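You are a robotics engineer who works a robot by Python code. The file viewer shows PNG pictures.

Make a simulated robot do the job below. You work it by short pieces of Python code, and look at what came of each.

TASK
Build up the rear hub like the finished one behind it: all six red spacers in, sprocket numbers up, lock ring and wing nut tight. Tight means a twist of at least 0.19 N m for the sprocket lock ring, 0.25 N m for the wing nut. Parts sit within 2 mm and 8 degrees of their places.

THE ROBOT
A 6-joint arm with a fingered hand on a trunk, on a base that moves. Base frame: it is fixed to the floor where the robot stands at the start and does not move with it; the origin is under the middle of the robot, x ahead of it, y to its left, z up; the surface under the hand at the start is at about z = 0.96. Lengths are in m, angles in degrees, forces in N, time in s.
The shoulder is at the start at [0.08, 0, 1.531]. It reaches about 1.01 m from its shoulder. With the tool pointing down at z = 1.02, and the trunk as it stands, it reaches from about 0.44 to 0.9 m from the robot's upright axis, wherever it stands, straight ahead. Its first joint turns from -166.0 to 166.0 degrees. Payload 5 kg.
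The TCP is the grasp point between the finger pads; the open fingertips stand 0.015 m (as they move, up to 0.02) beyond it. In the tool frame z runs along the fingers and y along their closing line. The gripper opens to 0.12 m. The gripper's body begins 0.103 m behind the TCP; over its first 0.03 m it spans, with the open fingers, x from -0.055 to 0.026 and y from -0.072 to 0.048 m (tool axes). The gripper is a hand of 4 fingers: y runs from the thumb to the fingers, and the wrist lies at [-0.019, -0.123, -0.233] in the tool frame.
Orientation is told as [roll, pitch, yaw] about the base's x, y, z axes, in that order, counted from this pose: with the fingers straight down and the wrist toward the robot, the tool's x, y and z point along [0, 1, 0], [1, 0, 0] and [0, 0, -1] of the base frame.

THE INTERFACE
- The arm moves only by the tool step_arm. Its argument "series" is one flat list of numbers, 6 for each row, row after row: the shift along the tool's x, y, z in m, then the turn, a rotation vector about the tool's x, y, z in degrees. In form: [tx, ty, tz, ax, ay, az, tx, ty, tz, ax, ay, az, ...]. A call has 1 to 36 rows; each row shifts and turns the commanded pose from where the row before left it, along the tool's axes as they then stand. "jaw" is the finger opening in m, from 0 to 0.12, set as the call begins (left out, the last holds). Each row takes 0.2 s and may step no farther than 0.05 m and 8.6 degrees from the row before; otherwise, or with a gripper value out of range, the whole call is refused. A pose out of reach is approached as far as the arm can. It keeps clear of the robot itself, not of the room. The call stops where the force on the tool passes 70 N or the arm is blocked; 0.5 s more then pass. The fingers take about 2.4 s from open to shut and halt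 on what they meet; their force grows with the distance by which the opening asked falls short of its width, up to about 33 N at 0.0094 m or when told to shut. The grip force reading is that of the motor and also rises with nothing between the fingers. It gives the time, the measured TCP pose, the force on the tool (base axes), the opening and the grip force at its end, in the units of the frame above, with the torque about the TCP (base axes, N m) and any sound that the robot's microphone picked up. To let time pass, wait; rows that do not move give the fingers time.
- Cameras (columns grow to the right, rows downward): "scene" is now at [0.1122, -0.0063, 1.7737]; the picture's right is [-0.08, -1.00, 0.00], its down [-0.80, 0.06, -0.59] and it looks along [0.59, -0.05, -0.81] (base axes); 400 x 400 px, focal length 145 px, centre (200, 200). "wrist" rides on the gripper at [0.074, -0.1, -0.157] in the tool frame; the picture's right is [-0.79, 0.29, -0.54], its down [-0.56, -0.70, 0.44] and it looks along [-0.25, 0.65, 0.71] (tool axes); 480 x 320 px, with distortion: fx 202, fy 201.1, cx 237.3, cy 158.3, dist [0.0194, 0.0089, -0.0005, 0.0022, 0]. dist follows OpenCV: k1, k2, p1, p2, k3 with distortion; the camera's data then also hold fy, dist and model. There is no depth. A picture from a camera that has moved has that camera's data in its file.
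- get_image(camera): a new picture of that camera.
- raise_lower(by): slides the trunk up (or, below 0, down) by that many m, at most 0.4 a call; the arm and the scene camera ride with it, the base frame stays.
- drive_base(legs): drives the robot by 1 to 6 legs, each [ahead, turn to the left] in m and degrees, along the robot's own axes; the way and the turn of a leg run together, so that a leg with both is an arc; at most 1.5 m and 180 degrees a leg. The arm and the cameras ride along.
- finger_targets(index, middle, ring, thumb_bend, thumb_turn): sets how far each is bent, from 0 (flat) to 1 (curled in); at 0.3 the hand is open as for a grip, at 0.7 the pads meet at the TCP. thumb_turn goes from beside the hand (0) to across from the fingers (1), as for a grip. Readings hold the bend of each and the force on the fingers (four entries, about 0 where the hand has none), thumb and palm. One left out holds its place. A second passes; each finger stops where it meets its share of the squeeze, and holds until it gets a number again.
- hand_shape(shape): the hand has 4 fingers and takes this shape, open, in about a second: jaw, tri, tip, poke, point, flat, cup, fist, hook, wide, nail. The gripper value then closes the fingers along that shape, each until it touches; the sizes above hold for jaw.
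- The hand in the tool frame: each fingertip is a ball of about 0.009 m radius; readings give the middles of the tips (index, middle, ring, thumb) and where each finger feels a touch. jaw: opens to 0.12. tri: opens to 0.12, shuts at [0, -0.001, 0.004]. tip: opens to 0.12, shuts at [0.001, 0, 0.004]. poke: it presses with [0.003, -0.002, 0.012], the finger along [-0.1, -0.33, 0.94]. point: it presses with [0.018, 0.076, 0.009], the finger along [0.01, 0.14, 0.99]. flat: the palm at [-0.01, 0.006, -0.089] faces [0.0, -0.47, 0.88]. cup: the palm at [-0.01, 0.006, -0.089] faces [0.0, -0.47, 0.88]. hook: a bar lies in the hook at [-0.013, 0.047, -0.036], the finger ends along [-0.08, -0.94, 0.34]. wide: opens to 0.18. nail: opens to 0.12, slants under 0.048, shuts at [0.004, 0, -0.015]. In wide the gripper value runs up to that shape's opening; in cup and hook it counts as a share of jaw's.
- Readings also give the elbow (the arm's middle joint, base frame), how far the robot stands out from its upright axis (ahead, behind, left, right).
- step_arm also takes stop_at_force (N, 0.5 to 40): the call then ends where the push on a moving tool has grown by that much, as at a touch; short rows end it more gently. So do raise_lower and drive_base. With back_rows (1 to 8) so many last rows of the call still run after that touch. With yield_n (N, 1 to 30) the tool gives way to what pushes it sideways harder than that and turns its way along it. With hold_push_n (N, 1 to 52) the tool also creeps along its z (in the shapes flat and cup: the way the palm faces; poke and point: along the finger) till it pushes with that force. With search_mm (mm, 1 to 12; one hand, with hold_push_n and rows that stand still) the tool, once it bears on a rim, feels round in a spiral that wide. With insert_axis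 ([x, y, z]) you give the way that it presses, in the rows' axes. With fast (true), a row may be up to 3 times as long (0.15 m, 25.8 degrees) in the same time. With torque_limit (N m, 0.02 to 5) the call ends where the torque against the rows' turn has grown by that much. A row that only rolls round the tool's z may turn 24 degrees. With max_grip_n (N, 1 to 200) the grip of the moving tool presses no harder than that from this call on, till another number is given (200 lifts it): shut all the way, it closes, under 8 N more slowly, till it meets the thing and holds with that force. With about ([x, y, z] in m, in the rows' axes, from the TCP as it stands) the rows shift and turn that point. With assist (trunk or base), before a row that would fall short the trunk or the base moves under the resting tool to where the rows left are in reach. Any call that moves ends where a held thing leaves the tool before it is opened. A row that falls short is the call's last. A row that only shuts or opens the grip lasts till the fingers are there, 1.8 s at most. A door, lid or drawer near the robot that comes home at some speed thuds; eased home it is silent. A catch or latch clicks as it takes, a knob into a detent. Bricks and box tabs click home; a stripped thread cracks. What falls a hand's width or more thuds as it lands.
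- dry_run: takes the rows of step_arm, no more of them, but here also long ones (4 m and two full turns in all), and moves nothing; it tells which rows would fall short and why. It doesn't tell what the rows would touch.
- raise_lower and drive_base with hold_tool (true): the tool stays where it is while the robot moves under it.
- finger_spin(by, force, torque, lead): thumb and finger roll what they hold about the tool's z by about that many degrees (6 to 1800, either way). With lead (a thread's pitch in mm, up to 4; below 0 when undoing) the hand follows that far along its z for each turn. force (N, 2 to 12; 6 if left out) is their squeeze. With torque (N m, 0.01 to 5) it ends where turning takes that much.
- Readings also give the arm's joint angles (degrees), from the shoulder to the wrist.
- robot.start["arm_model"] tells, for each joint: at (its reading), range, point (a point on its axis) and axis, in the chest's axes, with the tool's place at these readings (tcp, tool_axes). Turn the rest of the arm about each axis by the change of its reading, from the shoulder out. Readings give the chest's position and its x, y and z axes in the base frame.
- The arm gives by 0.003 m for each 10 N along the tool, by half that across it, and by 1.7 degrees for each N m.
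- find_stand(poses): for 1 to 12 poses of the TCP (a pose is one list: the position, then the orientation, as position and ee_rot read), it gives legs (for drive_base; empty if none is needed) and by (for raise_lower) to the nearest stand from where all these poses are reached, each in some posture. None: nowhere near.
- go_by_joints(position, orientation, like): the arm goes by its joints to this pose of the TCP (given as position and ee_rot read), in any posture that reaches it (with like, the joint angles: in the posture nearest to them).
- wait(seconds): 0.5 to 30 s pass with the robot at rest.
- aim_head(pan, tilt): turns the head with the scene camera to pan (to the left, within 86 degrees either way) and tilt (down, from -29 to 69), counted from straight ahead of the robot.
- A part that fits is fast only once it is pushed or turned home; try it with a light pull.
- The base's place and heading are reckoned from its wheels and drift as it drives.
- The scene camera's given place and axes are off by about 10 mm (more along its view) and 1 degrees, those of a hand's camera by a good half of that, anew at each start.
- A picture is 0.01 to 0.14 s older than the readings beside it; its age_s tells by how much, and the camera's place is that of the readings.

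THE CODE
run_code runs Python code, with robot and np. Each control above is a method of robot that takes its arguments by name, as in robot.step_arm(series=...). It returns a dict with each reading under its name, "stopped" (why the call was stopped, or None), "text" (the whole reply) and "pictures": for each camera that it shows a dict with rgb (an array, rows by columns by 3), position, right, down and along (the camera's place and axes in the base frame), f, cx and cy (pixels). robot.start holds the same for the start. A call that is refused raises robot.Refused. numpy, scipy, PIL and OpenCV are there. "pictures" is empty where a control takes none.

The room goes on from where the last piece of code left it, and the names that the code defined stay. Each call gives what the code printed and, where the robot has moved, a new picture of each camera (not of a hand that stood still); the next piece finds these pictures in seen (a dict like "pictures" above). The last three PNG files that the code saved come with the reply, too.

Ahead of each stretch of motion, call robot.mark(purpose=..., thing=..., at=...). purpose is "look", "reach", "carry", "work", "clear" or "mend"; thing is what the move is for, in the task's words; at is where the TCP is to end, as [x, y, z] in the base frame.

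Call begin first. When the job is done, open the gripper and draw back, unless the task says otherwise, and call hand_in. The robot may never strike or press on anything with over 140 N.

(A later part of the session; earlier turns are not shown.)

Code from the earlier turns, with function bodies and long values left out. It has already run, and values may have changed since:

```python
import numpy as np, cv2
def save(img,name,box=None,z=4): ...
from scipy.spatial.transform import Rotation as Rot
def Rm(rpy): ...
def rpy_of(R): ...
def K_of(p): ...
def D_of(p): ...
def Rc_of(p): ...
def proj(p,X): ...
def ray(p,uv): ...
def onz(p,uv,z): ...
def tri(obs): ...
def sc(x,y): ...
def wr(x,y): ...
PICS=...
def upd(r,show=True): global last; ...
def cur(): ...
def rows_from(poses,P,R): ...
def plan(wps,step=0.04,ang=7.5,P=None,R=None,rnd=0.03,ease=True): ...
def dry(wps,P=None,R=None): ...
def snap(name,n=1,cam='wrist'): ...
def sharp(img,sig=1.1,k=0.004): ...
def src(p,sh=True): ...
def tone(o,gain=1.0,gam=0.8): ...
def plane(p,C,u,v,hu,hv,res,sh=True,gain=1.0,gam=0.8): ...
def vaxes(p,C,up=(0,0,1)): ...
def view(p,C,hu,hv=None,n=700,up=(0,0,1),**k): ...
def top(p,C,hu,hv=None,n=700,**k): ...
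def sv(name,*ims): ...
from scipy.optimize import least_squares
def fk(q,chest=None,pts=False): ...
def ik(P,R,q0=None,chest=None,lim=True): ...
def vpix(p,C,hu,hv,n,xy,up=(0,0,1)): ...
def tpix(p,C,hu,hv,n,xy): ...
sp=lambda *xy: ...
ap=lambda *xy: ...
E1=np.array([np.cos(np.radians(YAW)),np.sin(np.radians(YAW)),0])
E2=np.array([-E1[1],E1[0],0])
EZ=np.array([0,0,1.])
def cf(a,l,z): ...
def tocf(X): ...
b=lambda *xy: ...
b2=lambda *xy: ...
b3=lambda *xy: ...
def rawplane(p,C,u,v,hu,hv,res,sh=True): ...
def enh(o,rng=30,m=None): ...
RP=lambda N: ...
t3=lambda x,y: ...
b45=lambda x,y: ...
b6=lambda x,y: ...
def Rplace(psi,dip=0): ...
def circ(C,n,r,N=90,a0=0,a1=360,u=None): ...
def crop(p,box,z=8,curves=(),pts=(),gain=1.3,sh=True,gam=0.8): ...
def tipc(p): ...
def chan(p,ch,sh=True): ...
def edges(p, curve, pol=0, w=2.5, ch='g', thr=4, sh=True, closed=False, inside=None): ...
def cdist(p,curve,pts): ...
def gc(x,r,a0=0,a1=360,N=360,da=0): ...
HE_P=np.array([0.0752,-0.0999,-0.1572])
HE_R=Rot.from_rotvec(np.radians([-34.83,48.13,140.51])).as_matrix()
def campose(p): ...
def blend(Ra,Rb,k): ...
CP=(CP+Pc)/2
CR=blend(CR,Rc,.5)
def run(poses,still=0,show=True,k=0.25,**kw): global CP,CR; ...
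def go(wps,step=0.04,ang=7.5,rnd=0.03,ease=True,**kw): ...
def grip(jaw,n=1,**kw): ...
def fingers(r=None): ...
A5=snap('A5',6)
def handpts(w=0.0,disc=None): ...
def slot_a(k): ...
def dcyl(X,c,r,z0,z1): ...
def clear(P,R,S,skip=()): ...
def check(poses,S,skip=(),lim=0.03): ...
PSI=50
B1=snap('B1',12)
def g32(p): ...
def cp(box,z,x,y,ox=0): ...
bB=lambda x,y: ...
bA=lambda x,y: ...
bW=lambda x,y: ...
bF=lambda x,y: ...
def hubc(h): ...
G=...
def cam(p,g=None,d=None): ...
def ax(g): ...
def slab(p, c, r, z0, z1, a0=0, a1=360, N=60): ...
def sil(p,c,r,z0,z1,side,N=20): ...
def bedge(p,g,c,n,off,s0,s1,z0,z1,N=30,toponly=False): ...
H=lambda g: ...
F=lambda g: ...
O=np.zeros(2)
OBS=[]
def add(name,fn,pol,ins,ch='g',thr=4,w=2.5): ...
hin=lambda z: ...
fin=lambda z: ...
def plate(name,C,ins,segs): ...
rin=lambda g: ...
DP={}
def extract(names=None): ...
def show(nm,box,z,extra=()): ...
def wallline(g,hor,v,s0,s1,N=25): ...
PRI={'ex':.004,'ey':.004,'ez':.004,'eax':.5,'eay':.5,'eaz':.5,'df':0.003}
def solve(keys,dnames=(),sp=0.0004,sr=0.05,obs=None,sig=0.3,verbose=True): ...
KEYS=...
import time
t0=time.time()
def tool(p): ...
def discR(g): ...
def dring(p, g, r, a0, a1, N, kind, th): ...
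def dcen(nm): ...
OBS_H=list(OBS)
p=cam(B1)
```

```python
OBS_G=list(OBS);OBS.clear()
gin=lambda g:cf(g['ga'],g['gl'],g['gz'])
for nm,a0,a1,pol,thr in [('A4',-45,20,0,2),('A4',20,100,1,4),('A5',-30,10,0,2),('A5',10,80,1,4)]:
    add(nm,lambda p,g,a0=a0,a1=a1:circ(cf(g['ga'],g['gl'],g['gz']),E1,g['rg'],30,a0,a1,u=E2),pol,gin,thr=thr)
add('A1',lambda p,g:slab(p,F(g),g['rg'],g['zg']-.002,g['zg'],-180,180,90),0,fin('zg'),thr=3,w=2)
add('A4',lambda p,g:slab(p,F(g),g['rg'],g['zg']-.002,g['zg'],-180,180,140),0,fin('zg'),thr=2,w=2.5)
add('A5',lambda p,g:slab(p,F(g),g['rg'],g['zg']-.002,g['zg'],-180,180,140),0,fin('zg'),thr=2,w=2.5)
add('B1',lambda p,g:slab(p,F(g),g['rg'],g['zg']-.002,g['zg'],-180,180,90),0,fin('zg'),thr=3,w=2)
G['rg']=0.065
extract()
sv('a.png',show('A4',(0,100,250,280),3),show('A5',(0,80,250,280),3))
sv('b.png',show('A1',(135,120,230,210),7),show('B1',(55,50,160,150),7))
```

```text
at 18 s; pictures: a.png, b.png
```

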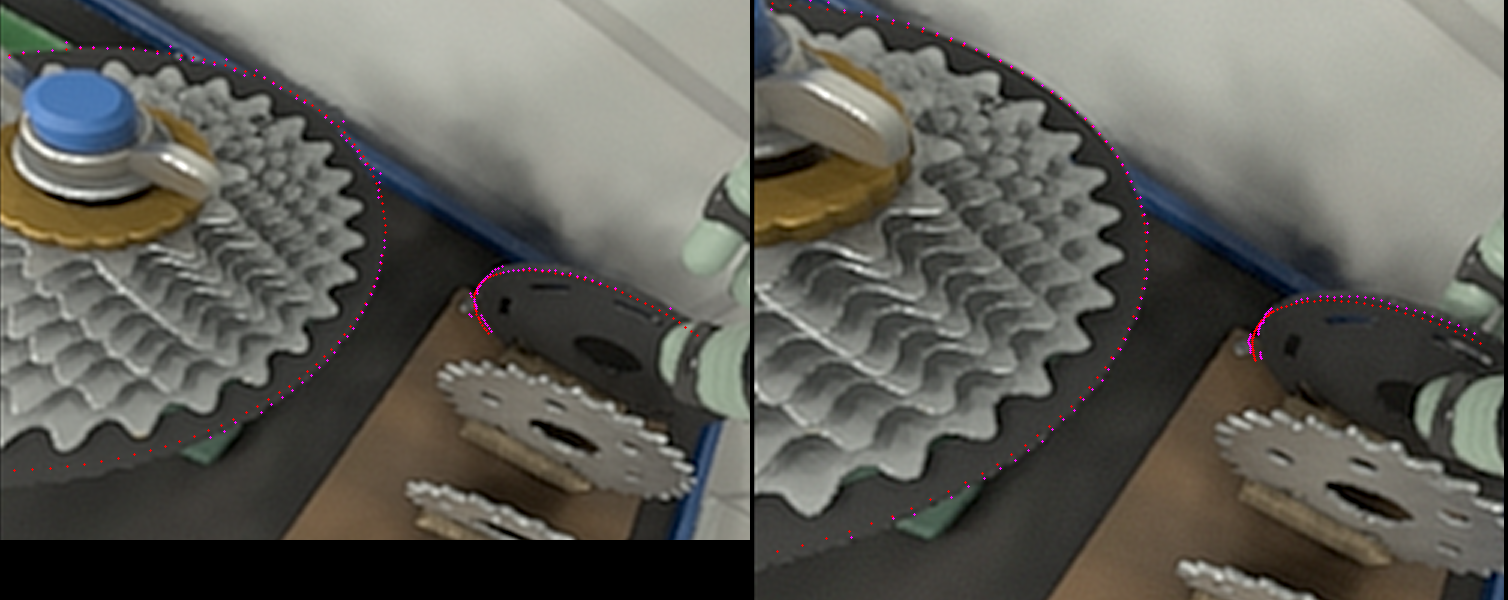

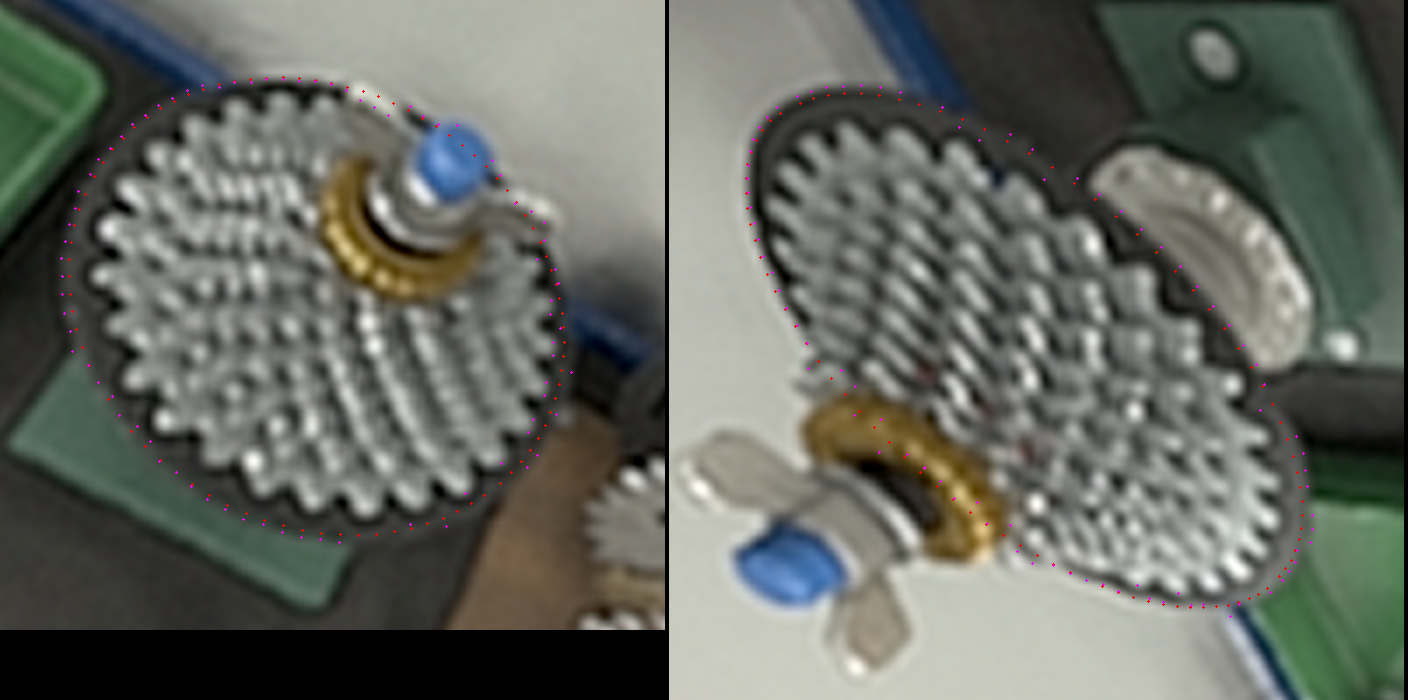

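```python
OBS.clear()
for nm,N,thr in(('A1',90,3),('A4',140,1.5),('A5',140,1.5),('B1',90,3)):
    for a0 in range(-180,180,90):
        add(nm,lambda p,g,a0=a0,N=N:slab(p,F(g),g['rg'],g['zg']-.002,g['zg'],a0,a0+90,N//4),0,fin('zg'),thr=thr,w=2 if nm in('A1','B1') else 4)
OBS_F=list(OBS);OBS[:]=OBS_H[:-1]+OBS_F
extract();solve(KEYS,verbose=False)
for o in OBS_F:o['w']=1.5
extract();solve(KEYS)
OBS_H=list(OBS)
sv('a.png',show('A4',(0,100,250,280),3),show('A5',(0,80,250,280),3))
OBS[:]=OBS_G;extract();solve(['dx','dy','dz','t_x','t_z','rb'])
D=discR(G);print('  plane y at pinch',G['dy']-((0-G['dx'])*D[0,1]+(0.003-G['dz'])*D[2,1])/D[1,1])
```

```text
cost 96.3 yaw=-17.8696(0.0526) hx=0.6517(0.0003) hy=-0.1012(0.0001) z1=1.0052(0.0007) z2=1.0541(0.0002) r2=0.0296(0.0001) z4=1.1343(0.0008) r4=0.0055(0.0001) zp=0.9625(0.0006) ha=0.0356(0.0001) hl=0.0505(0.0001) fx=0.8401(0.0005) fy=-0.2038(0.0001) zg=1.0629(0.0005) rg=0.0659(0.0001) zb=0.9619(0.0006) bl=-0.0260(0.0007) br=-0.1698(0.0008) bn=0.5507(0.0003) ga=0.9167(0.0055) gl=-0.0936(0.0018) gz=1.0323(0.0014) ex=0.0016(0.0003) ey=0.0002(0.0004) ez=-0.0020(0.0002) eax=0.1483(0.0464) eay=-0.3495(0.0430) eaz=-0.0966(0.0294)
[('A1', 0.08, 0.06), ('A1', 0.08, 0.12), ('A1', -0.08, 0.08), ('A1', -0.18, 0.09), ('A1', -0.22, 0.08), ('A1', -0.37, 0.08), ('W0', 0.4, 0.16), ('W0', 0.63, 0.22), ('W0', 0.54, 0.08), ('B1', -0.28, 0.12), ('B1', 0.08, 0.15), ('B1', 0.28, 0.12), ('B1', 0.02, 0.09), ('B1', -0.36, 0.1), ('B1', 0.03, 0.11), ('B1', 0.42, 0.55), ('B1', -0.01, 0.06), ('A1', 0.04, 0.39), ('W0', -0.3, 0.3), ('B1', 0.0, 0.17), ('B1', 0.09, 0.3), ('B1', -0.09, 0.17), ('B1', 0.12, 0.32), ('A1', 0.18, 0.52), ('W0', -0.0, 0.12), ('W0', 0.08, 0.06), ('W0', 0.1, 0.1), ('B1', -0.11, 0.5), ('B1', -0.01, 0.18), ('A1', -0.44, 0.15), ('A2', 0.39,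 0.25), ('A3', 0.01, 0.2), ('A4', 0.09, 0.18), ('A5', -0.16, 0.2), ('B1', -0.15, 0.29), ('W0', 0.1, 0.53), ('A2', -0.12, 0.15), ('A3', -0.12, 0.12), ('A4', 0.35, 0.19), ('A2', 0.04, 1.02), ('B1', 0.01, 0.05), ('A2', 0.21, 0.09), ('A3', -0.2, 0.14), ('A1', 0.11, 0.57), ('A1', -0.03, 0.63), ('A1', 0.21, 0.6), ('A1', -0.14, 0.8), ('A4', 0.21, 0.47), ('A4', -0.71, 0.26), ('A4', 0.19, 0.52), ('A4', 0.53, 0.68), ('A5', 0.2, 0.38), ('A5', -0.0, 0.4), ('A5', -0.46, 0.33), ('B1', 0.25, 0.55), ('B1', 0.12, 0.45), ('B1', 0.08, 0.38), ('B1', 0.45, 0.42)]
cost 5.2 dx=-0.0046(0.0004) dy=-0.0005(0.0010) dz=0.0480(0.0024) t_x=1.5261(0.4137) t_z=5.1719(0.5882) rb=0.0189(0.0005)
[('B1', 0.09, 0.32), ('B1', -0.2, 0.75), ('B1', -0.07, 0.21)]
  plane y at pinch 0.001083759930803809
at 18 s; pictures: a.png
```

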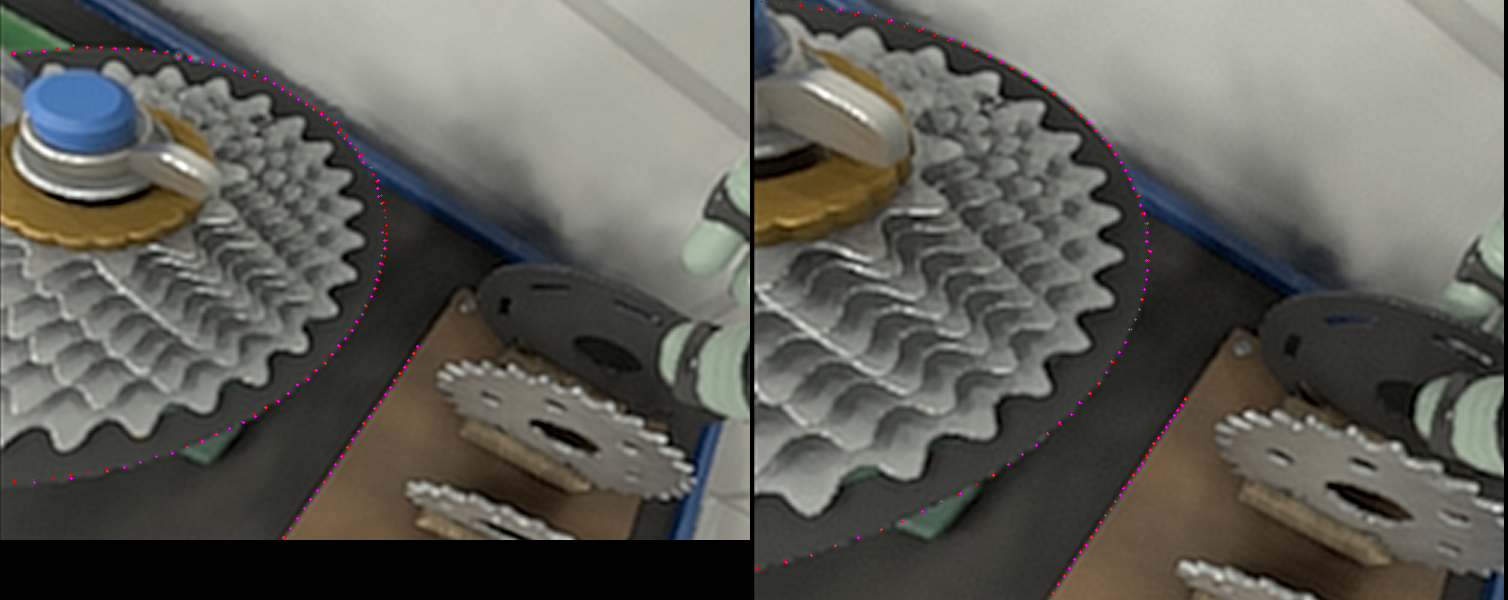

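```python
G.update(dz=0.0487,dx=-0.0047,dy=-0.0003,z3=1.097)
def sync(p,show=True):
    global CP,CR
    P,R=tool(p)
    if show: print('cam-pose minus cmd',((P-CP)*1000).round(2),np.degrees(Rot.from_matrix(R@CR.T).as_rotvec()).round(2))
    CP,CR=P,R
def hand_for(C,dip=0,psi=None):
    R=Rplace(PSI if psi is None else psi,dip)@discR(G).T
    return np.array(C)-R@np.array([G['dx'],G['dy'],G['dz']]),R
def HC(z): return np.r_[H(G),z]
def disc_state(p):
    P,R=tool(p);C=P+R@np.array([G['dx'],G['dy'],G['dz']]);D=R@discR(G);Rp=Rplace(PSI)
    e=Rp.T@(C-HC(C[2]));n=Rp.T@D[:,1]
    print('disc centre off axis (side,fwd) mm',(e[[0,2]]*1000).round(2),'z',C[2].round(4),'normal',np.degrees(n[[0,2]]).round(1))
    return C
sync(B1);disc_state(B1)
r=go([hand_for(HC(1.148),2),hand_for(HC(1.107),2)],step=0.015,ang=4,rnd=0.008)
B2=snap('B2',10);sync(B2);disc_state(B2)
def hubshow(p,rr,box=(165,130,300,260),z=7,gain=1.6):
    q=cam(p)
    return crop(q,box,z,[np.vstack([dring(q,G,rr,0,360,90,'top',0.002),dring(q,G,G['rb'],0,360,50,'top',0.002)]),np.vstack([circ(HC(G['z3']),EZ,0.017,40),circ(HC(G['z4']),EZ,0.005,16)]),circ(HC(G['z1']),EZ,G['r2'],50)],gain=gain)
sv('a.png',hubshow(B2,G['rg']),crop(B2,(195,185,245,235),11,gain=2))
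```

```text
cam-pose minus cmd [0.24 0.86 0.25] [-0.11  0.23 -0.17]
disc centre off axis (side,fwd) mm [-26.09   0.29] z 1.1805 normal [-5.2  1.2]
t 20.3 cf [0.6236 0.0645 1.1107] rpy [58.6, 83.7, -88.9] err mm [ 0.1 -0.5  0.6] [-0.  -0.3  0.4] F [0.1, 0.0, -1.0] T [0.0, -0.02, 0.04] w 0.0 g 19.6 stop: None
cam-pose minus cmd [-1.26  1.85 -0.2 ] [ 0.02 -0.28  0.28]
disc centre off axis (side,fwd) mm [-2.44 -0.14] z 1.1072 normal [ 0.2 -1.7]
at 20 s; pictures: scene, wrist, a.png
```

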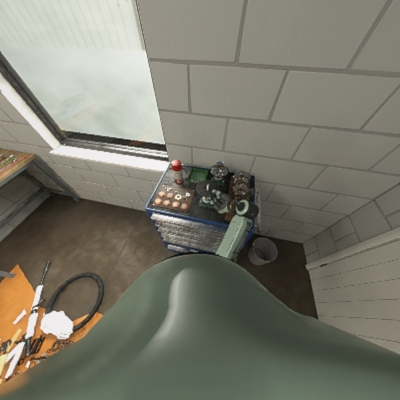

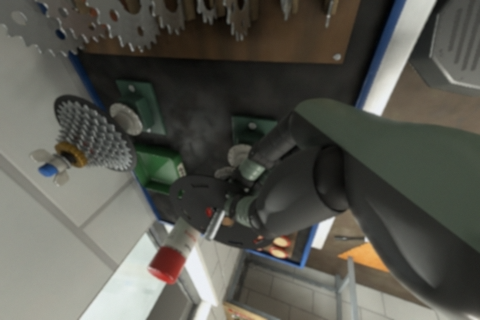

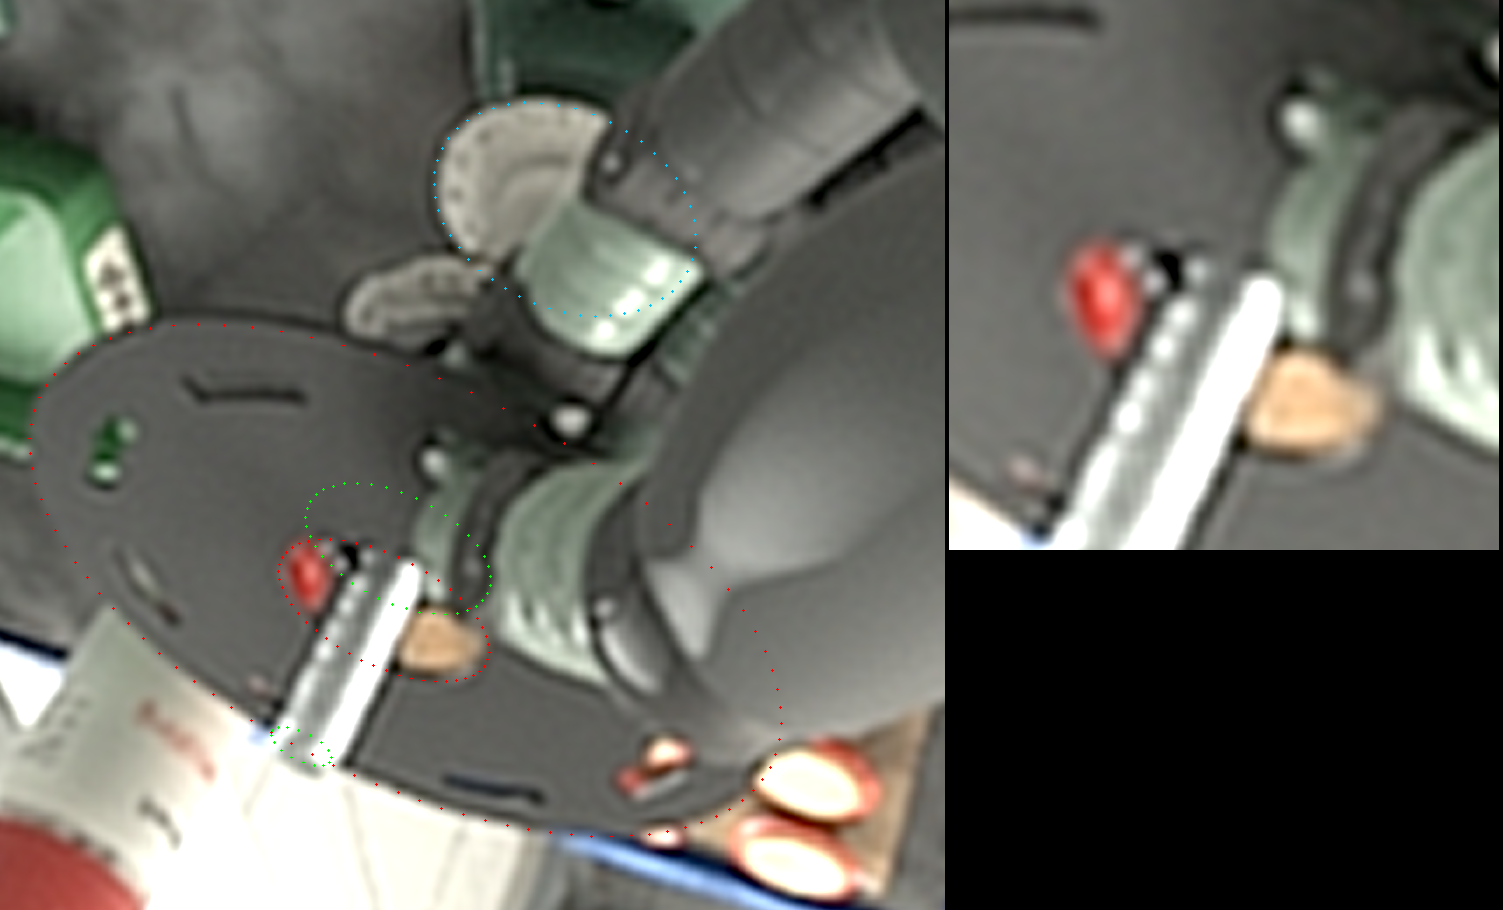

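```python
def hubobs(nm,axle=(1.11,1.131),finished=True):
    n0=len(OBS)
    for sd in(1,-1): add(nm,lambda p,g,sd=sd:sil(p,H(g),g['r4'],axle[0],axle[1],sd),-1,lambda g:np.r_[H(g),1.12],w=2)
    add(nm,lambda p,g:slab(p,H(g),g['r2'],g['z1']-.003,g['z1'],0,120,30),-1,hin('z1'))
    plate(nm,H,hin('zp'),[('f',-.046,-.0),('r',-.03,.032)])
    if finished:
        plate(nm,F,fin('zp'),[('r',-.03,.03),('n',-.046,.046)])
        add(nm,lambda p,g:slab(p,F(g),g['r2'],g['z1']-.003,g['z1'],-80,80,40),-1,fin('z1'))
    return OBS[n0:]
OBS.clear();ob=hubobs('B2');extract()
solve(['df'],verbose=True);G['df']=0
sv('a.png',show('B2',(90,60,300,260),5))
hx,hy=G['hx'],G['hy']
solve(['hx','hy'],obs=ob[:5]);print((H(G)-[hx,hy])*1000);G.update(hx=hx,hy=hy)
```

```text
cost 27.2 df=-0.0044(0.0016)
[('B2', 0.77, 0.1), ('B2', 0.65, 0.14), ('B2', 0.73, 0.15), ('B2', -0.01, 0.14), ('B2', 0.71, 0.15), ('B2', 0.3, 0.15), ('B2', -0.07, 0.75), ('B2', 0.36, 0.23)]
cost 2.2 hx=0.6520(0.0002) hy=-0.0997(0.0002)
[('B2', 0.06, 0.09), ('B2', -0.04, 0.13), ('B2', 0.03, 0.26), ('B2', -0.1, 0.14), ('B2', -0.04, 0.15)]
[0.3075 1.5596]
at 20 s; pictures: a.png
```

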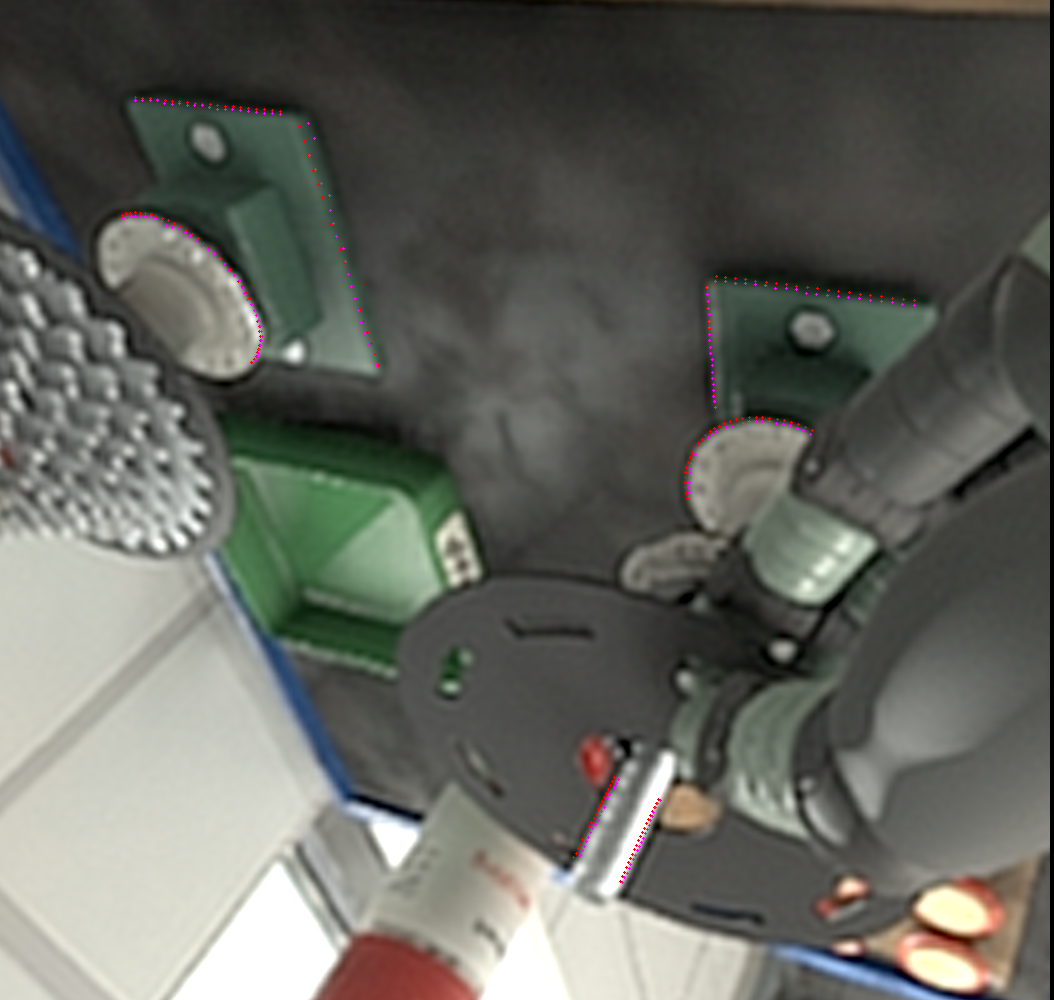

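```python
add('B2',lambda p,g:bedge(p,g,O,'l',g['bl'],.56,.85,g['zb']-.005,g['zb'],40,True),-1,rin,'red',1.5)
add('B2',lambda p,g:bedge(p,g,O,'n',-g['bn'],-.08,-.03,g['zb']-.005,g['zb'],20,True),-1,rin,'red',1.5)
for a0 in range(-180,180,90): add('B2',lambda p,g,a0=a0:slab(p,F(g),g['rg'],g['zg']-.002,g['zg'],a0,a0+90,22),0,fin('zg'),thr=3,w=1.5)
add('B2',lambda p,g:slab(p,H(g),g['r2'],g['z2']-.003,g['z2'],20,85,20),-1,hin('z2'))
OB2=list(OBS);OBS[:]=OBS_H+OB2
extract(['B2'])
NM=['W0','A1','A2','A3','A4','A5','B1','B2']
t0=time.time()
solve(KEYS,NM,sp=0.0007,sr=0.08);print(time.time()-t0)
OBS_H=list(OBS)
```

```text
cost 93.2 yaw=-17.8026(0.0838) hx=0.6513(0.0010) hy=-0.1007(0.0004) z1=1.0061(0.0013) z2=1.0564(0.0013) r2=0.0294(0.0001) z4=1.1369(0.0014) r4=0.0055(0.0001) zp=0.9637(0.0014) ha=0.0355(0.0001) hl=0.0504(0.0002) fx=0.8397(0.0014) fy=-0.2034(0.0004) zg=1.0633(0.0012) rg=0.0658(0.0002) zb=0.9630(0.0013) bl=-0.0267(0.0011) br=-0.1696(0.0013) bn=0.5500(0.0010) ga=0.9192(0.0056) gl=-0.0942(0.0018) gz=1.0316(0.0018) ex=0.0013(0.0007) ey=0.0000(0.0011) ez=-0.0019(0.0008) eax=0.1575(0.0669) eay=-0.2982(0.0722) eaz=-0.1148(0.0704)
W0 [-0.08 -0.59  0.06] [-0.065 -0.044 -0.01 ]
A1 [-0.3   0.35  0.35] [ 0.042 -0.012 -0.021]
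A2 [ 0.3  -0.45 -0.38] [0.009 0.022 0.011]
A3 [0.06 0.2  0.12] [ 0.009 -0.022 -0.01 ]
A4 [ 0.64  0.13 -0.  ] [-0.034 -0.011 -0.003]
A5 [ 0.08  0.35 -0.67] [ 0.018  0.013 -0.002]
B1 [-0.42  0.46  0.35] [ 0.046  0.003 -0.033]
B2 [-0.27 -0.44  0.17] [-0.05  -0.058  0.027]
[('A1', 0.23, 0.07), ('A1', 0.17, 0.12), ('A1', 0.05, 0.08), ('A1', -0.1, 0.09), ('A1', -0.07, 0.08), ('A1', -0.22, 0.07), ('W0', 0.07, 0.16), ('W0', 0.18, 0.21), ('W0', 0.12, 0.08), ('B1', -0.26, 0.11), ('B1', 0.03, 0.15), ('B1', 0.32, 0.1), ('B1', -0.0, 0.09), ('B1', -0.13, 0.09), ('B1', -0.03, 0.1), ('B1', 0.63, 0.59), ('B1', -0.05, 0.06), ('A1', 0.07, 0.39), ('W0', 0.1, 0.24), ('B1', -0.11, 0.17), ('B1', 0.08, 0.2), ('B1', -0.18, 0.39), ('B1', -0.07, 0.32), ('A1', 0.16, 0.4), ('W0', -0.03, 0.11), ('W0', 0.07, 0.06), ('W0', 0.16, 0.1), ('B1', -0.22, 0.5), ('B1', 0.01, 0.18), ('A1', 0.02, 0.15), ('A2', 0.04, 0.25), ('A3', 0.0, 0.16), ('A4', 0.0, 0.18), ('A5', -0.04, 0.19), ('B1', 0.02, 0.14), ('W0', -0.09, 0.53), ('A2', -0.08, 0.15), ('A3', 0.01, 0.13), ('A4', 0.13, 0.19), ('A2', 0.04, 0.99), ('B1', -0.05, 0.05), ('A2', 0.06, 0.07), ('A3', -0.06, 0.09), ('A1', 0.13, 0.6), ('A1', -0.25, 0.64), ('A1', 0.09, 0.56), ('A1', -0.01, 0.81), ('A4', 0.07, 0.48), ('A4', -0.08, 0.19), ('A4', -0.11, 0.39), ('A4', -0.04, 0.65), ('A5', 0.03, 0.36), ('A5', -0.05, 0.35), ('A5', -0.03, 0.27), ('B1', 0.07, 0.55), ('B1', 0.18, 0.44), ('B1', 0.18, 0.42), ('B1', 0.22, 0.41), ('B2', 0.01, 0.09), ('B2', 0.04, 0.13), ('B2', 0.05, 0.19), ('B2', -0.25, 0.14), ('B2', 0.08, 0.15), ('B2', 0.04, 0.15), ('B2', 0.18, 0.76), ('B2', 0.07, 0.18), ('B2', -0.02, 0.18), ('B2', 0.06, 0.12), ('B2', 0.29, 0.58), ('B2', 0.2, 0.56), ('B2', 0.03, 0.37), ('B2', 0.17, 0.33), ('B2', 0.06, 0.4)]
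34.88988995552063
at 20 s; pictures: none, as the robot has not moved
```

```python
for k,p in PICS.items(): p['name']=k
def C_(nm):
    src(PICS[nm]); return cam(PICS[nm],G,DP.get(nm))
def tool(p):
    if 'pos0' not in p: p=cam(p,G,DP.get(p.get('name')))
    Re=Rot.from_rotvec(np.radians([G['eax'],G['eay'],G['eaz']])).as_matrix()
    R=Rc_of(p).T@HE_R.T@Re.T
    return p['position']-R@(HE_P+[G['ex'],G['ey'],G['ez']]),R
_snap=snap
def snap(name,n=1,cam='wrist'):
    p=_snap(name,n,cam);p['name']=name;DP.pop(name,None);return p
OBS[:]=OBS_G
add('B2',lambda p,g:dring(p,g,g['rg'],20,85,40,'out',g['thg']),1,dcen('B2'),thr=8,w=2)
add('B2',lambda p,g:dring(p,g,g['rg'],120,170,30,'out',g['thg']),1,dcen('B2'),thr=8,w=2)
add('B2',lambda p,g:dring(p,g,g['rg'],-50,20,40,'out',g['thg']),1,dcen('B2'),thr=4,w=2)
extract()
for ob in (OBS[:3],OBS[3:],OBS):
    solve(['dx','dy','dz','t_x','t_z'],obs=ob,sig=0.3)
D=discR(G);print('  plane y at pinch',G['dy']-((0-G['dx'])*D[0,1]+(0.003-G['dz'])*D[2,1])/D[1,1])
print('rack dz',tool(A5)[0][2]-G['gz'],'dx',tocf(tool(A5)[0])[1]-G['gl'])
disc_state(B2)
sv('a.png',crop(C_('B1'),(205,120,255,175),12,[circ(HC(z),EZ,0.017,50) for z in(1.0615,1.098)]+[circ(HC(1.098),EZ,0.014,40)],gain=2),show('B2',(165,160,300,260),6))
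```

```text
cost 4.1 dx=-0.0046(0.0004) dy=-0.0008(0.0008) dz=0.0481(0.0019) t_x=1.4933(0.4155) t_z=5.1767(0.4639)
[('B1', 0.06, 0.23), ('B1', -0.22, 0.55), ('B1', -0.02, 0.21)]
cost 2.4 dx=-0.0041(0.0005) dy=-0.0032(0.0023) dz=0.0413(0.0055) t_x=1.6816(0.4412) t_z=4.4750(0.8212)
[('B2', -0.01, 0.07), ('B2', -0.04, 0.29), ('B2', 0.08, 0.46)]
cost 8.7 dx=-0.0044(0.0003) dy=-0.0011(0.0007) dz=0.0471(0.0017) t_x=1.6426(0.2595) t_z=5.2172(0.3230)
[('B1', 0.17, 0.22), ('B1', 0.14, 0.59), ('B1', -0.01, 0.24), ('B2', -0.04, 0.05), ('B2', 0.02, 0.38), ('B2', -0.31, 0.48)]
  plane y at pinch 0.0005585435586493448
rack dz 0.049822915516324784 dx 0.004545977157727338
disc centre off axis (side,fwd) mm [-1.24 -2.17] z 1.1083 normal [ 0.2 -1.6]
at 20 s; pictures: a.png
```

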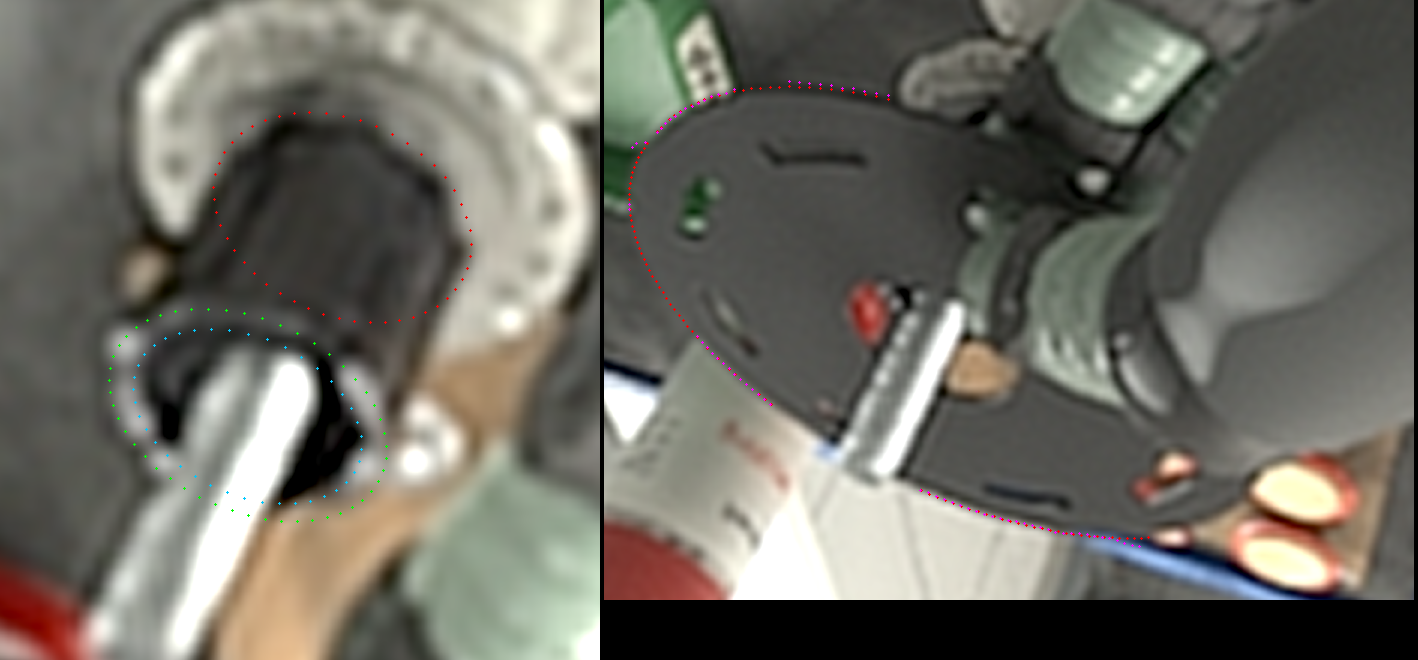

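```python
G.update(dx=-0.0047,dy=-0.0007,dz=0.0483,z3=1.0975)
sync(B2);disc_state(B2)
r=go([hand_for(HC(1.103),2),hand_for(HC(1.090),2)],step=0.004,ang=4,rnd=0.001,stop_at_force=2.5,still=2)
print(r.get('mean force'));fingers()
B3=snap('B3',10);disc_state(B3)
def hubshow(p,rr,box=(165,130,300,260),z=7,gain=1.6):
    q=C_(p['name'])
    return crop(q,box,z,[np.vstack([dring(q,G,rr,0,360,90,'top',0.002),dring(q,G,G['rb'],0,360,50,'top',0.002)]),np.vstack([circ(HC(G['z3']),EZ,0.017,40),circ(HC(G['z4']),EZ,0.005,16)]),circ(HC(G['z1']),EZ,G['r2'],50)],gain=gain)
sv('a.png',hubshow(B3,G['rg']),crop(B3,(195,190,245,240),11,gain=2))
```

```text
cam-pose minus cmd [-0.22 -0.5   0.14] [-0.05 -0.06  0.03]
disc centre off axis (side,fwd) mm [-1.53 -0.98] z 1.1078 normal [ 0.2 -1.6]
t 22.0 cf [0.6248 0.0632 1.0975] rpy [54.0, 83.8, -94.1] err mm [ 0.8 -2.8  4.7] [ 0.2  0.1 -0.2] F [-0.6, -1.2, 1.4] T [-0.02, -0.04, -0.01] w 0.0 g 20.3 stop: stopped in row 6: the force on the tool changed by as much as was asked; the commanded pose now lies on the row's line, as far along as the tool got
None
   bend: [0.7, 0.71, 0.71, 0.7, 1.0]
   finger forces: [12.3, 3.7, 1.7, 0.0, 18.4, 0.0]
   fingertips: [[0.0076, 0.0073, 0.0048], [-0.0135, 0.0054, 0.0039], [-0.0347, 0.0045, -0.0001], [0.0011, -0.0073, 0.0025]]
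   touch: [[0.0094, 0.0017, 0.0035], [-0.0129, -0.0005, 0.0028], [-0.0339, -0.0029, -0.0015], [0.0018, -0.001, 0.004]]
   joint angles: [34.6, 7.2, 0.0, 115.2, 42.4, -92.9, 124.9]
disc centre off axis (side,fwd) mm [0.58 1.43] z 1.095 normal [-0.3 -1.9]
at 22 s; pictures: scene, wrist, a.png
```

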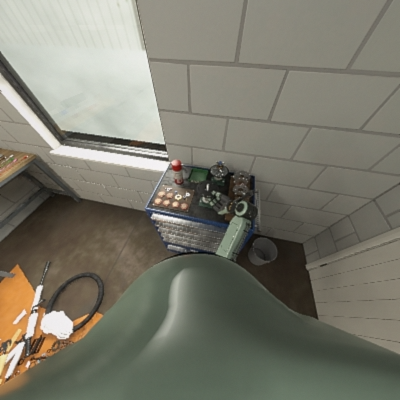

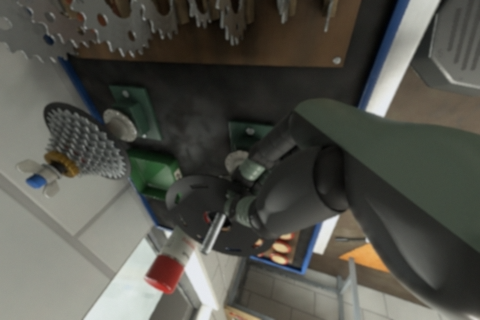

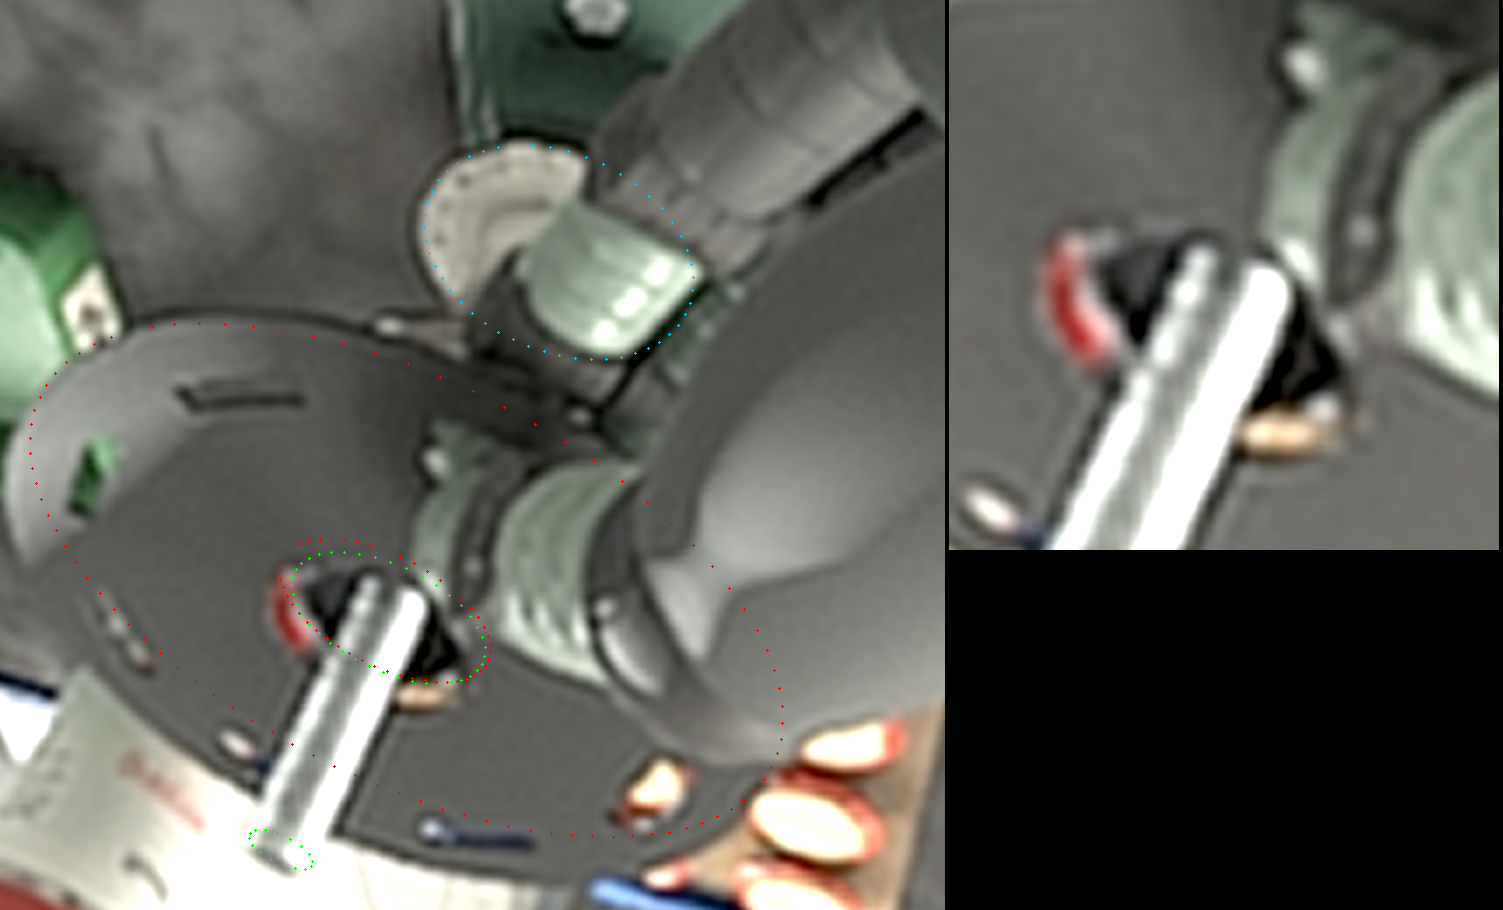

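```python
def locate(nm,axle=(1.112,1.132),show_=False,verbose=False):
    OBS.clear();hubobs(nm,axle)
    add(nm,lambda p,g:bedge(p,g,O,'l',g['bl'],.56,.85,g['zb']-.005,g['zb'],40,True),-1,rin,'red',1.5)
    add(nm,lambda p,g:bedge(p,g,O,'n',-g['bn'],-.08,-.03,g['zb']-.005,g['zb'],20,True),-1,rin,'red',1.5)
    for a0 in range(-180,180,90): add(nm,lambda p,g,a0=a0:slab(p,F(g),g['rg'],g['zg']-.002,g['zg'],a0,a0+90,22),0,fin('zg'),thr=3,w=1.5)
    for o in OBS[:3]: o['wt']=1.5
    for it in range(2):
        extract();solve([],[nm],sp=0.0007,sr=0.08,verbose=verbose and it==1)
    print(nm,'pose corr',(DP[nm][:3]*1000).round(2),DP[nm][3:].round(2))
locate('B3',verbose=True);disc_state(B3)
G0=dict(G)
G.update(t_x=8.,dy=-0.006)
OBS.clear()
for a0,a1,pol,thr in((-45,5,1,4),(5,60,1,6),(85,175,1,8)):
    add('B3',lambda p,g,a0=a0,a1=a1:dring(p,g,g['rg'],a0,a1,40,'out',g['thg']),pol,dcen('B3'),thr=thr,w=4)
for it in range(3):
    extract();solve(['dx','dy','dz','t_x','t_z'],verbose=it==2)
    for o in OBS:o['w']=2
D=discR(G);print('  plane y at pinch',G['dy']-((0-G['dx'])*D[0,1]+(0.003-G['dz'])*D[2,1])/D[1,1])
disc_state(B3)
q=C_('B3')
sv('a.png',show('B3',(160,160,300,265),6),crop(q,(195,195,245,245),12,[dring(q,G,G['rb'],0,360,50,'top',0.002),circ(HC(G['z3']),EZ,0.017,40)],gain=2))
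```

```text
cost 26.0 
B3 [-1.3  -0.77 -0.85] [-0.112  0.036 -0.022]
[('B3', -0.02, 0.17), ('B3', -0.12, 0.14), ('B3', 0.12, 0.27), ('B3', -0.14, 0.11), ('B3', 0.16, 0.16), ('B3', 0.23, 0.17), ('B3', 0.22, 0.53), ('B3', 0.06, 0.25), ('B3', -0.18, 0.23), ('B3', 0.01, 0.13), ('B3', 0.14, 0.76), ('B3', 0.51, 0.62), ('B3', 0.02, 0.19), ('B3', 0.23, 0.43)]
B3 pose corr [-1.3  -0.77 -0.85] [-0.11  0.04 -0.02]
disc centre off axis (side,fwd) mm [ 0.78 -0.23] z 1.0937 normal [-0.2 -2. ]
cost 5.6 dx=-0.0047(0.0003) dy=-0.0000(0.0016) dz=0.0619(0.0044) t_x=8.3986(0.5838) t_z=11.2843(0.9032)
[('B3', -0.06, 0.53), ('B3', 0.04, 0.25), ('B3', -0.13, 0.49)]
  plane y at pinch 0.009752537011146763
disc centre off axis (side,fwd) mm [ 0.86 13.3 ] z 1.0922 normal [-6.2  4.7]
at 22 s; pictures: a.png
```

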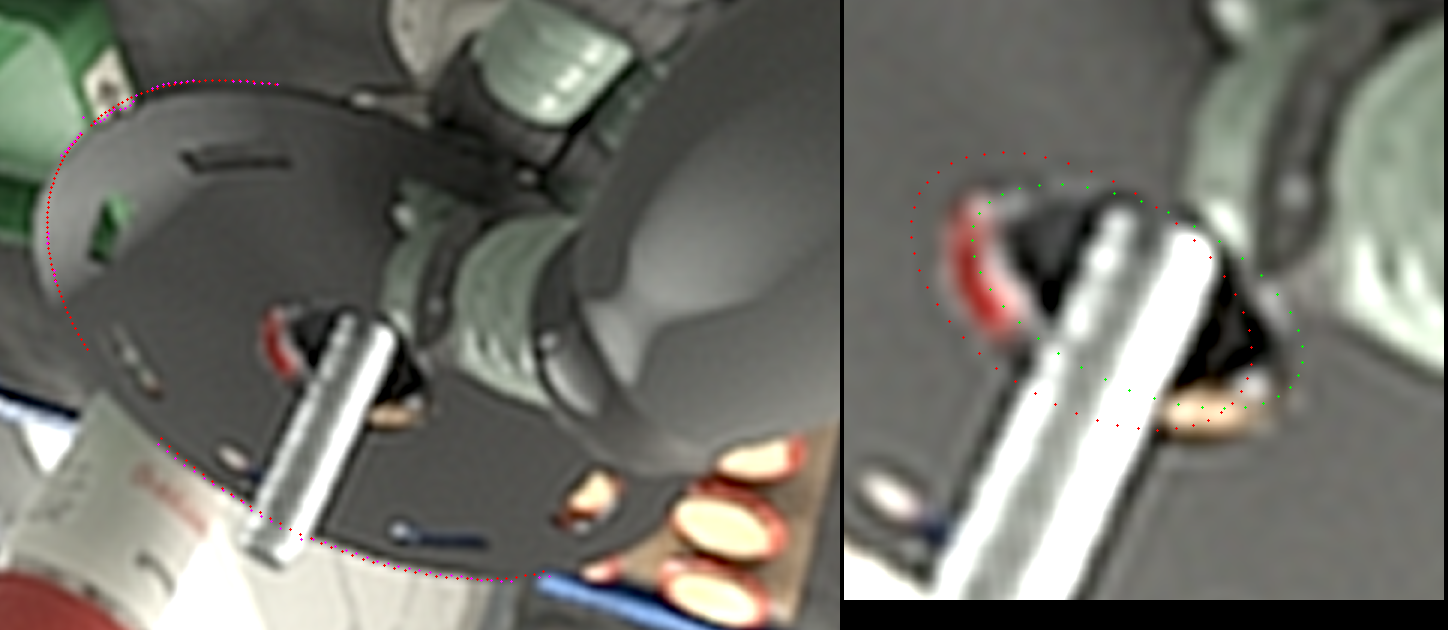

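```python
def setpiv(g):
    # disc centre from pivot parameters: side offset px, reach pl, plane offset py at the pinch
    D=discR(g);c=np.array([0,g['py'],0.003])+D[:,0]*g['px']+D[:,2]*g['pl'];g['dx'],g['dy'],g['dz']=c;return g
def pring(p,g,*a): return dring(p,setpiv(dict(g)),*a)
G.update(px=-0.0047,pl=0.0453,py=0.0008,t_x=8.,t_z=6.)
setpiv(G);PRI['py']=0.001
OBS.clear()
for a0,a1,pol,thr in((-45,5,1,3),(5,30,0,6),(30,60,-1,3),(85,130,1,8),(135,175,1,8)):
    add('B3',lambda p,g,a0=a0,a1=a1:pring(p,g,g['rg'],a0,a1,25,'out',g['thg']),pol,dcen('B3'),thr=thr,w=3)
for a0,a1 in((45,85),(135,170)):
    add('B3',lambda p,g,a0=a0,a1=a1:pring(p,g,g['rb'],a0,a1,10,'in',g['thg']),-1,dcen('B3'),thr=5,w=2)
for it in range(3):
    extract();solve(['px','py','pl','t_x','t_z'],verbose=it==2);setpiv(G)
    for o in OBS:o['w']=1.7
disc_state(B3)
q=C_('B3')
sv('a.png',show('B3',(160,160,300,265),6),crop(q,(195,195,245,245),12,[dring(q,G,G['rb'],0,360,50,'top',0.002),circ(HC(G['z3']),EZ,0.017,40)],gain=2))
```

```text
cost 13.0 px=-0.0040(0.0002) py=-0.0013(0.0007) pl=0.0369(0.0012) t_x=9.5164(0.3466) t_z=5.2472(0.3273)
[('B3', 0.05, 0.75), ('B3', -0.3, 0.2), ('B3', -0.01, 0.11), ('B3', 0.0, 0.32), ('B3', -0.09, 0.56), ('B3', 0.35, 0.27), ('B3', -0.19, 0.25)]
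disc centre off axis (side,fwd) mm [ 1.13 -8.7 ] z 1.1015 normal [-0.2  5.8]
at 22 s; pictures: a.png
```

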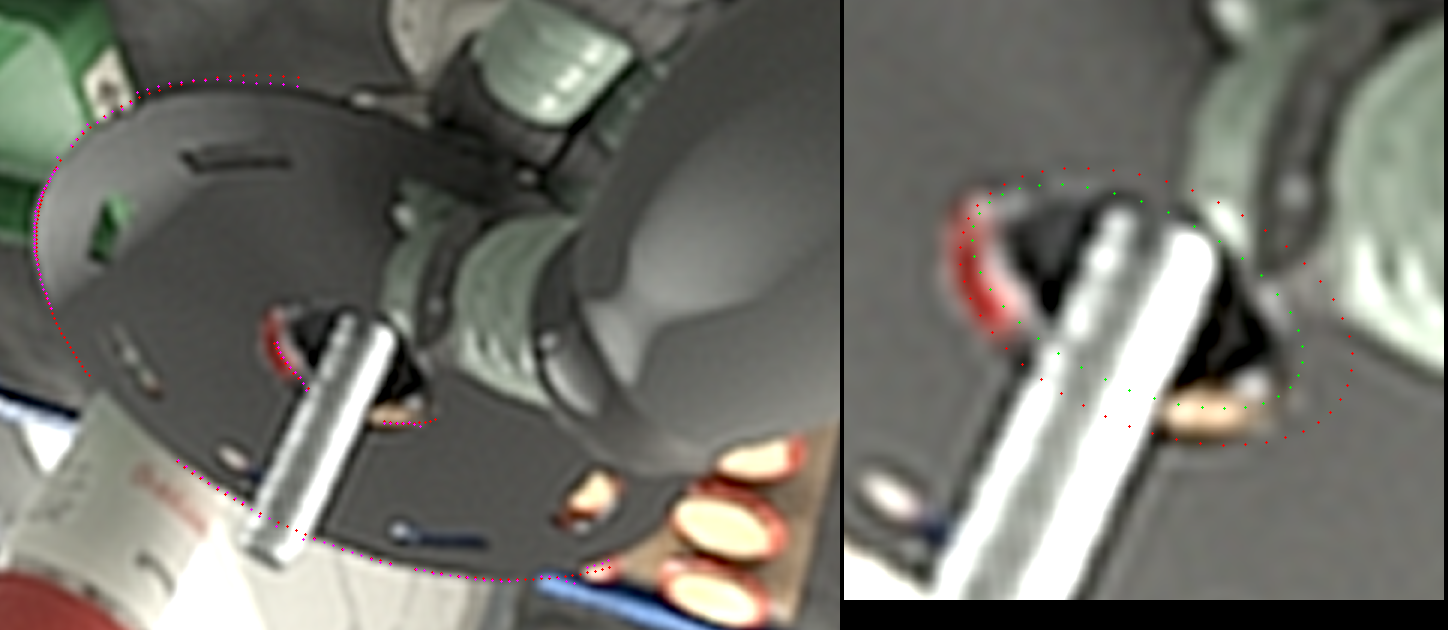

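```python
G.update(px=-0.0047,pl=0.0453,py=0.0008,t_x=8.,t_z=6.);setpiv(G)
del OBS[5:]
for it in range(2):
    extract();solve(['px','t_x','t_z'],verbose=it==1);setpiv(G)
disc_state(B3)
q=C_('B3')
sv('a.png',crop(q,(160,160,300,265),6,[dring(q,G,G['rg'],0,360,120,'out',0.002)],gain=2),crop(q,(195,195,245,245),12,[dring(q,G,G['rb'],0,360,50,'in',0.002),circ(HC(G['z3']),EZ,0.017,40)],gain=2))
sv('b.png',crop(q,(160,160,300,265),9,gain=2.2))
```

```text
cost 7.4 px=-0.0038(0.0002) t_x=8.1085(0.1010) t_z=7.2708(0.2307)
[('B3', -0.28, 0.56), ('B3', 0.03, 0.34), ('B3', -0.05, 0.09), ('B3', 0.06, 0.25), ('B3', 0.09, 0.48)]
disc centre off axis (side,fwd) mm [ 1.6  -0.37] z 1.0992 normal [-2.2  4.4]
at 22 s; pictures: a.png, b.png
```

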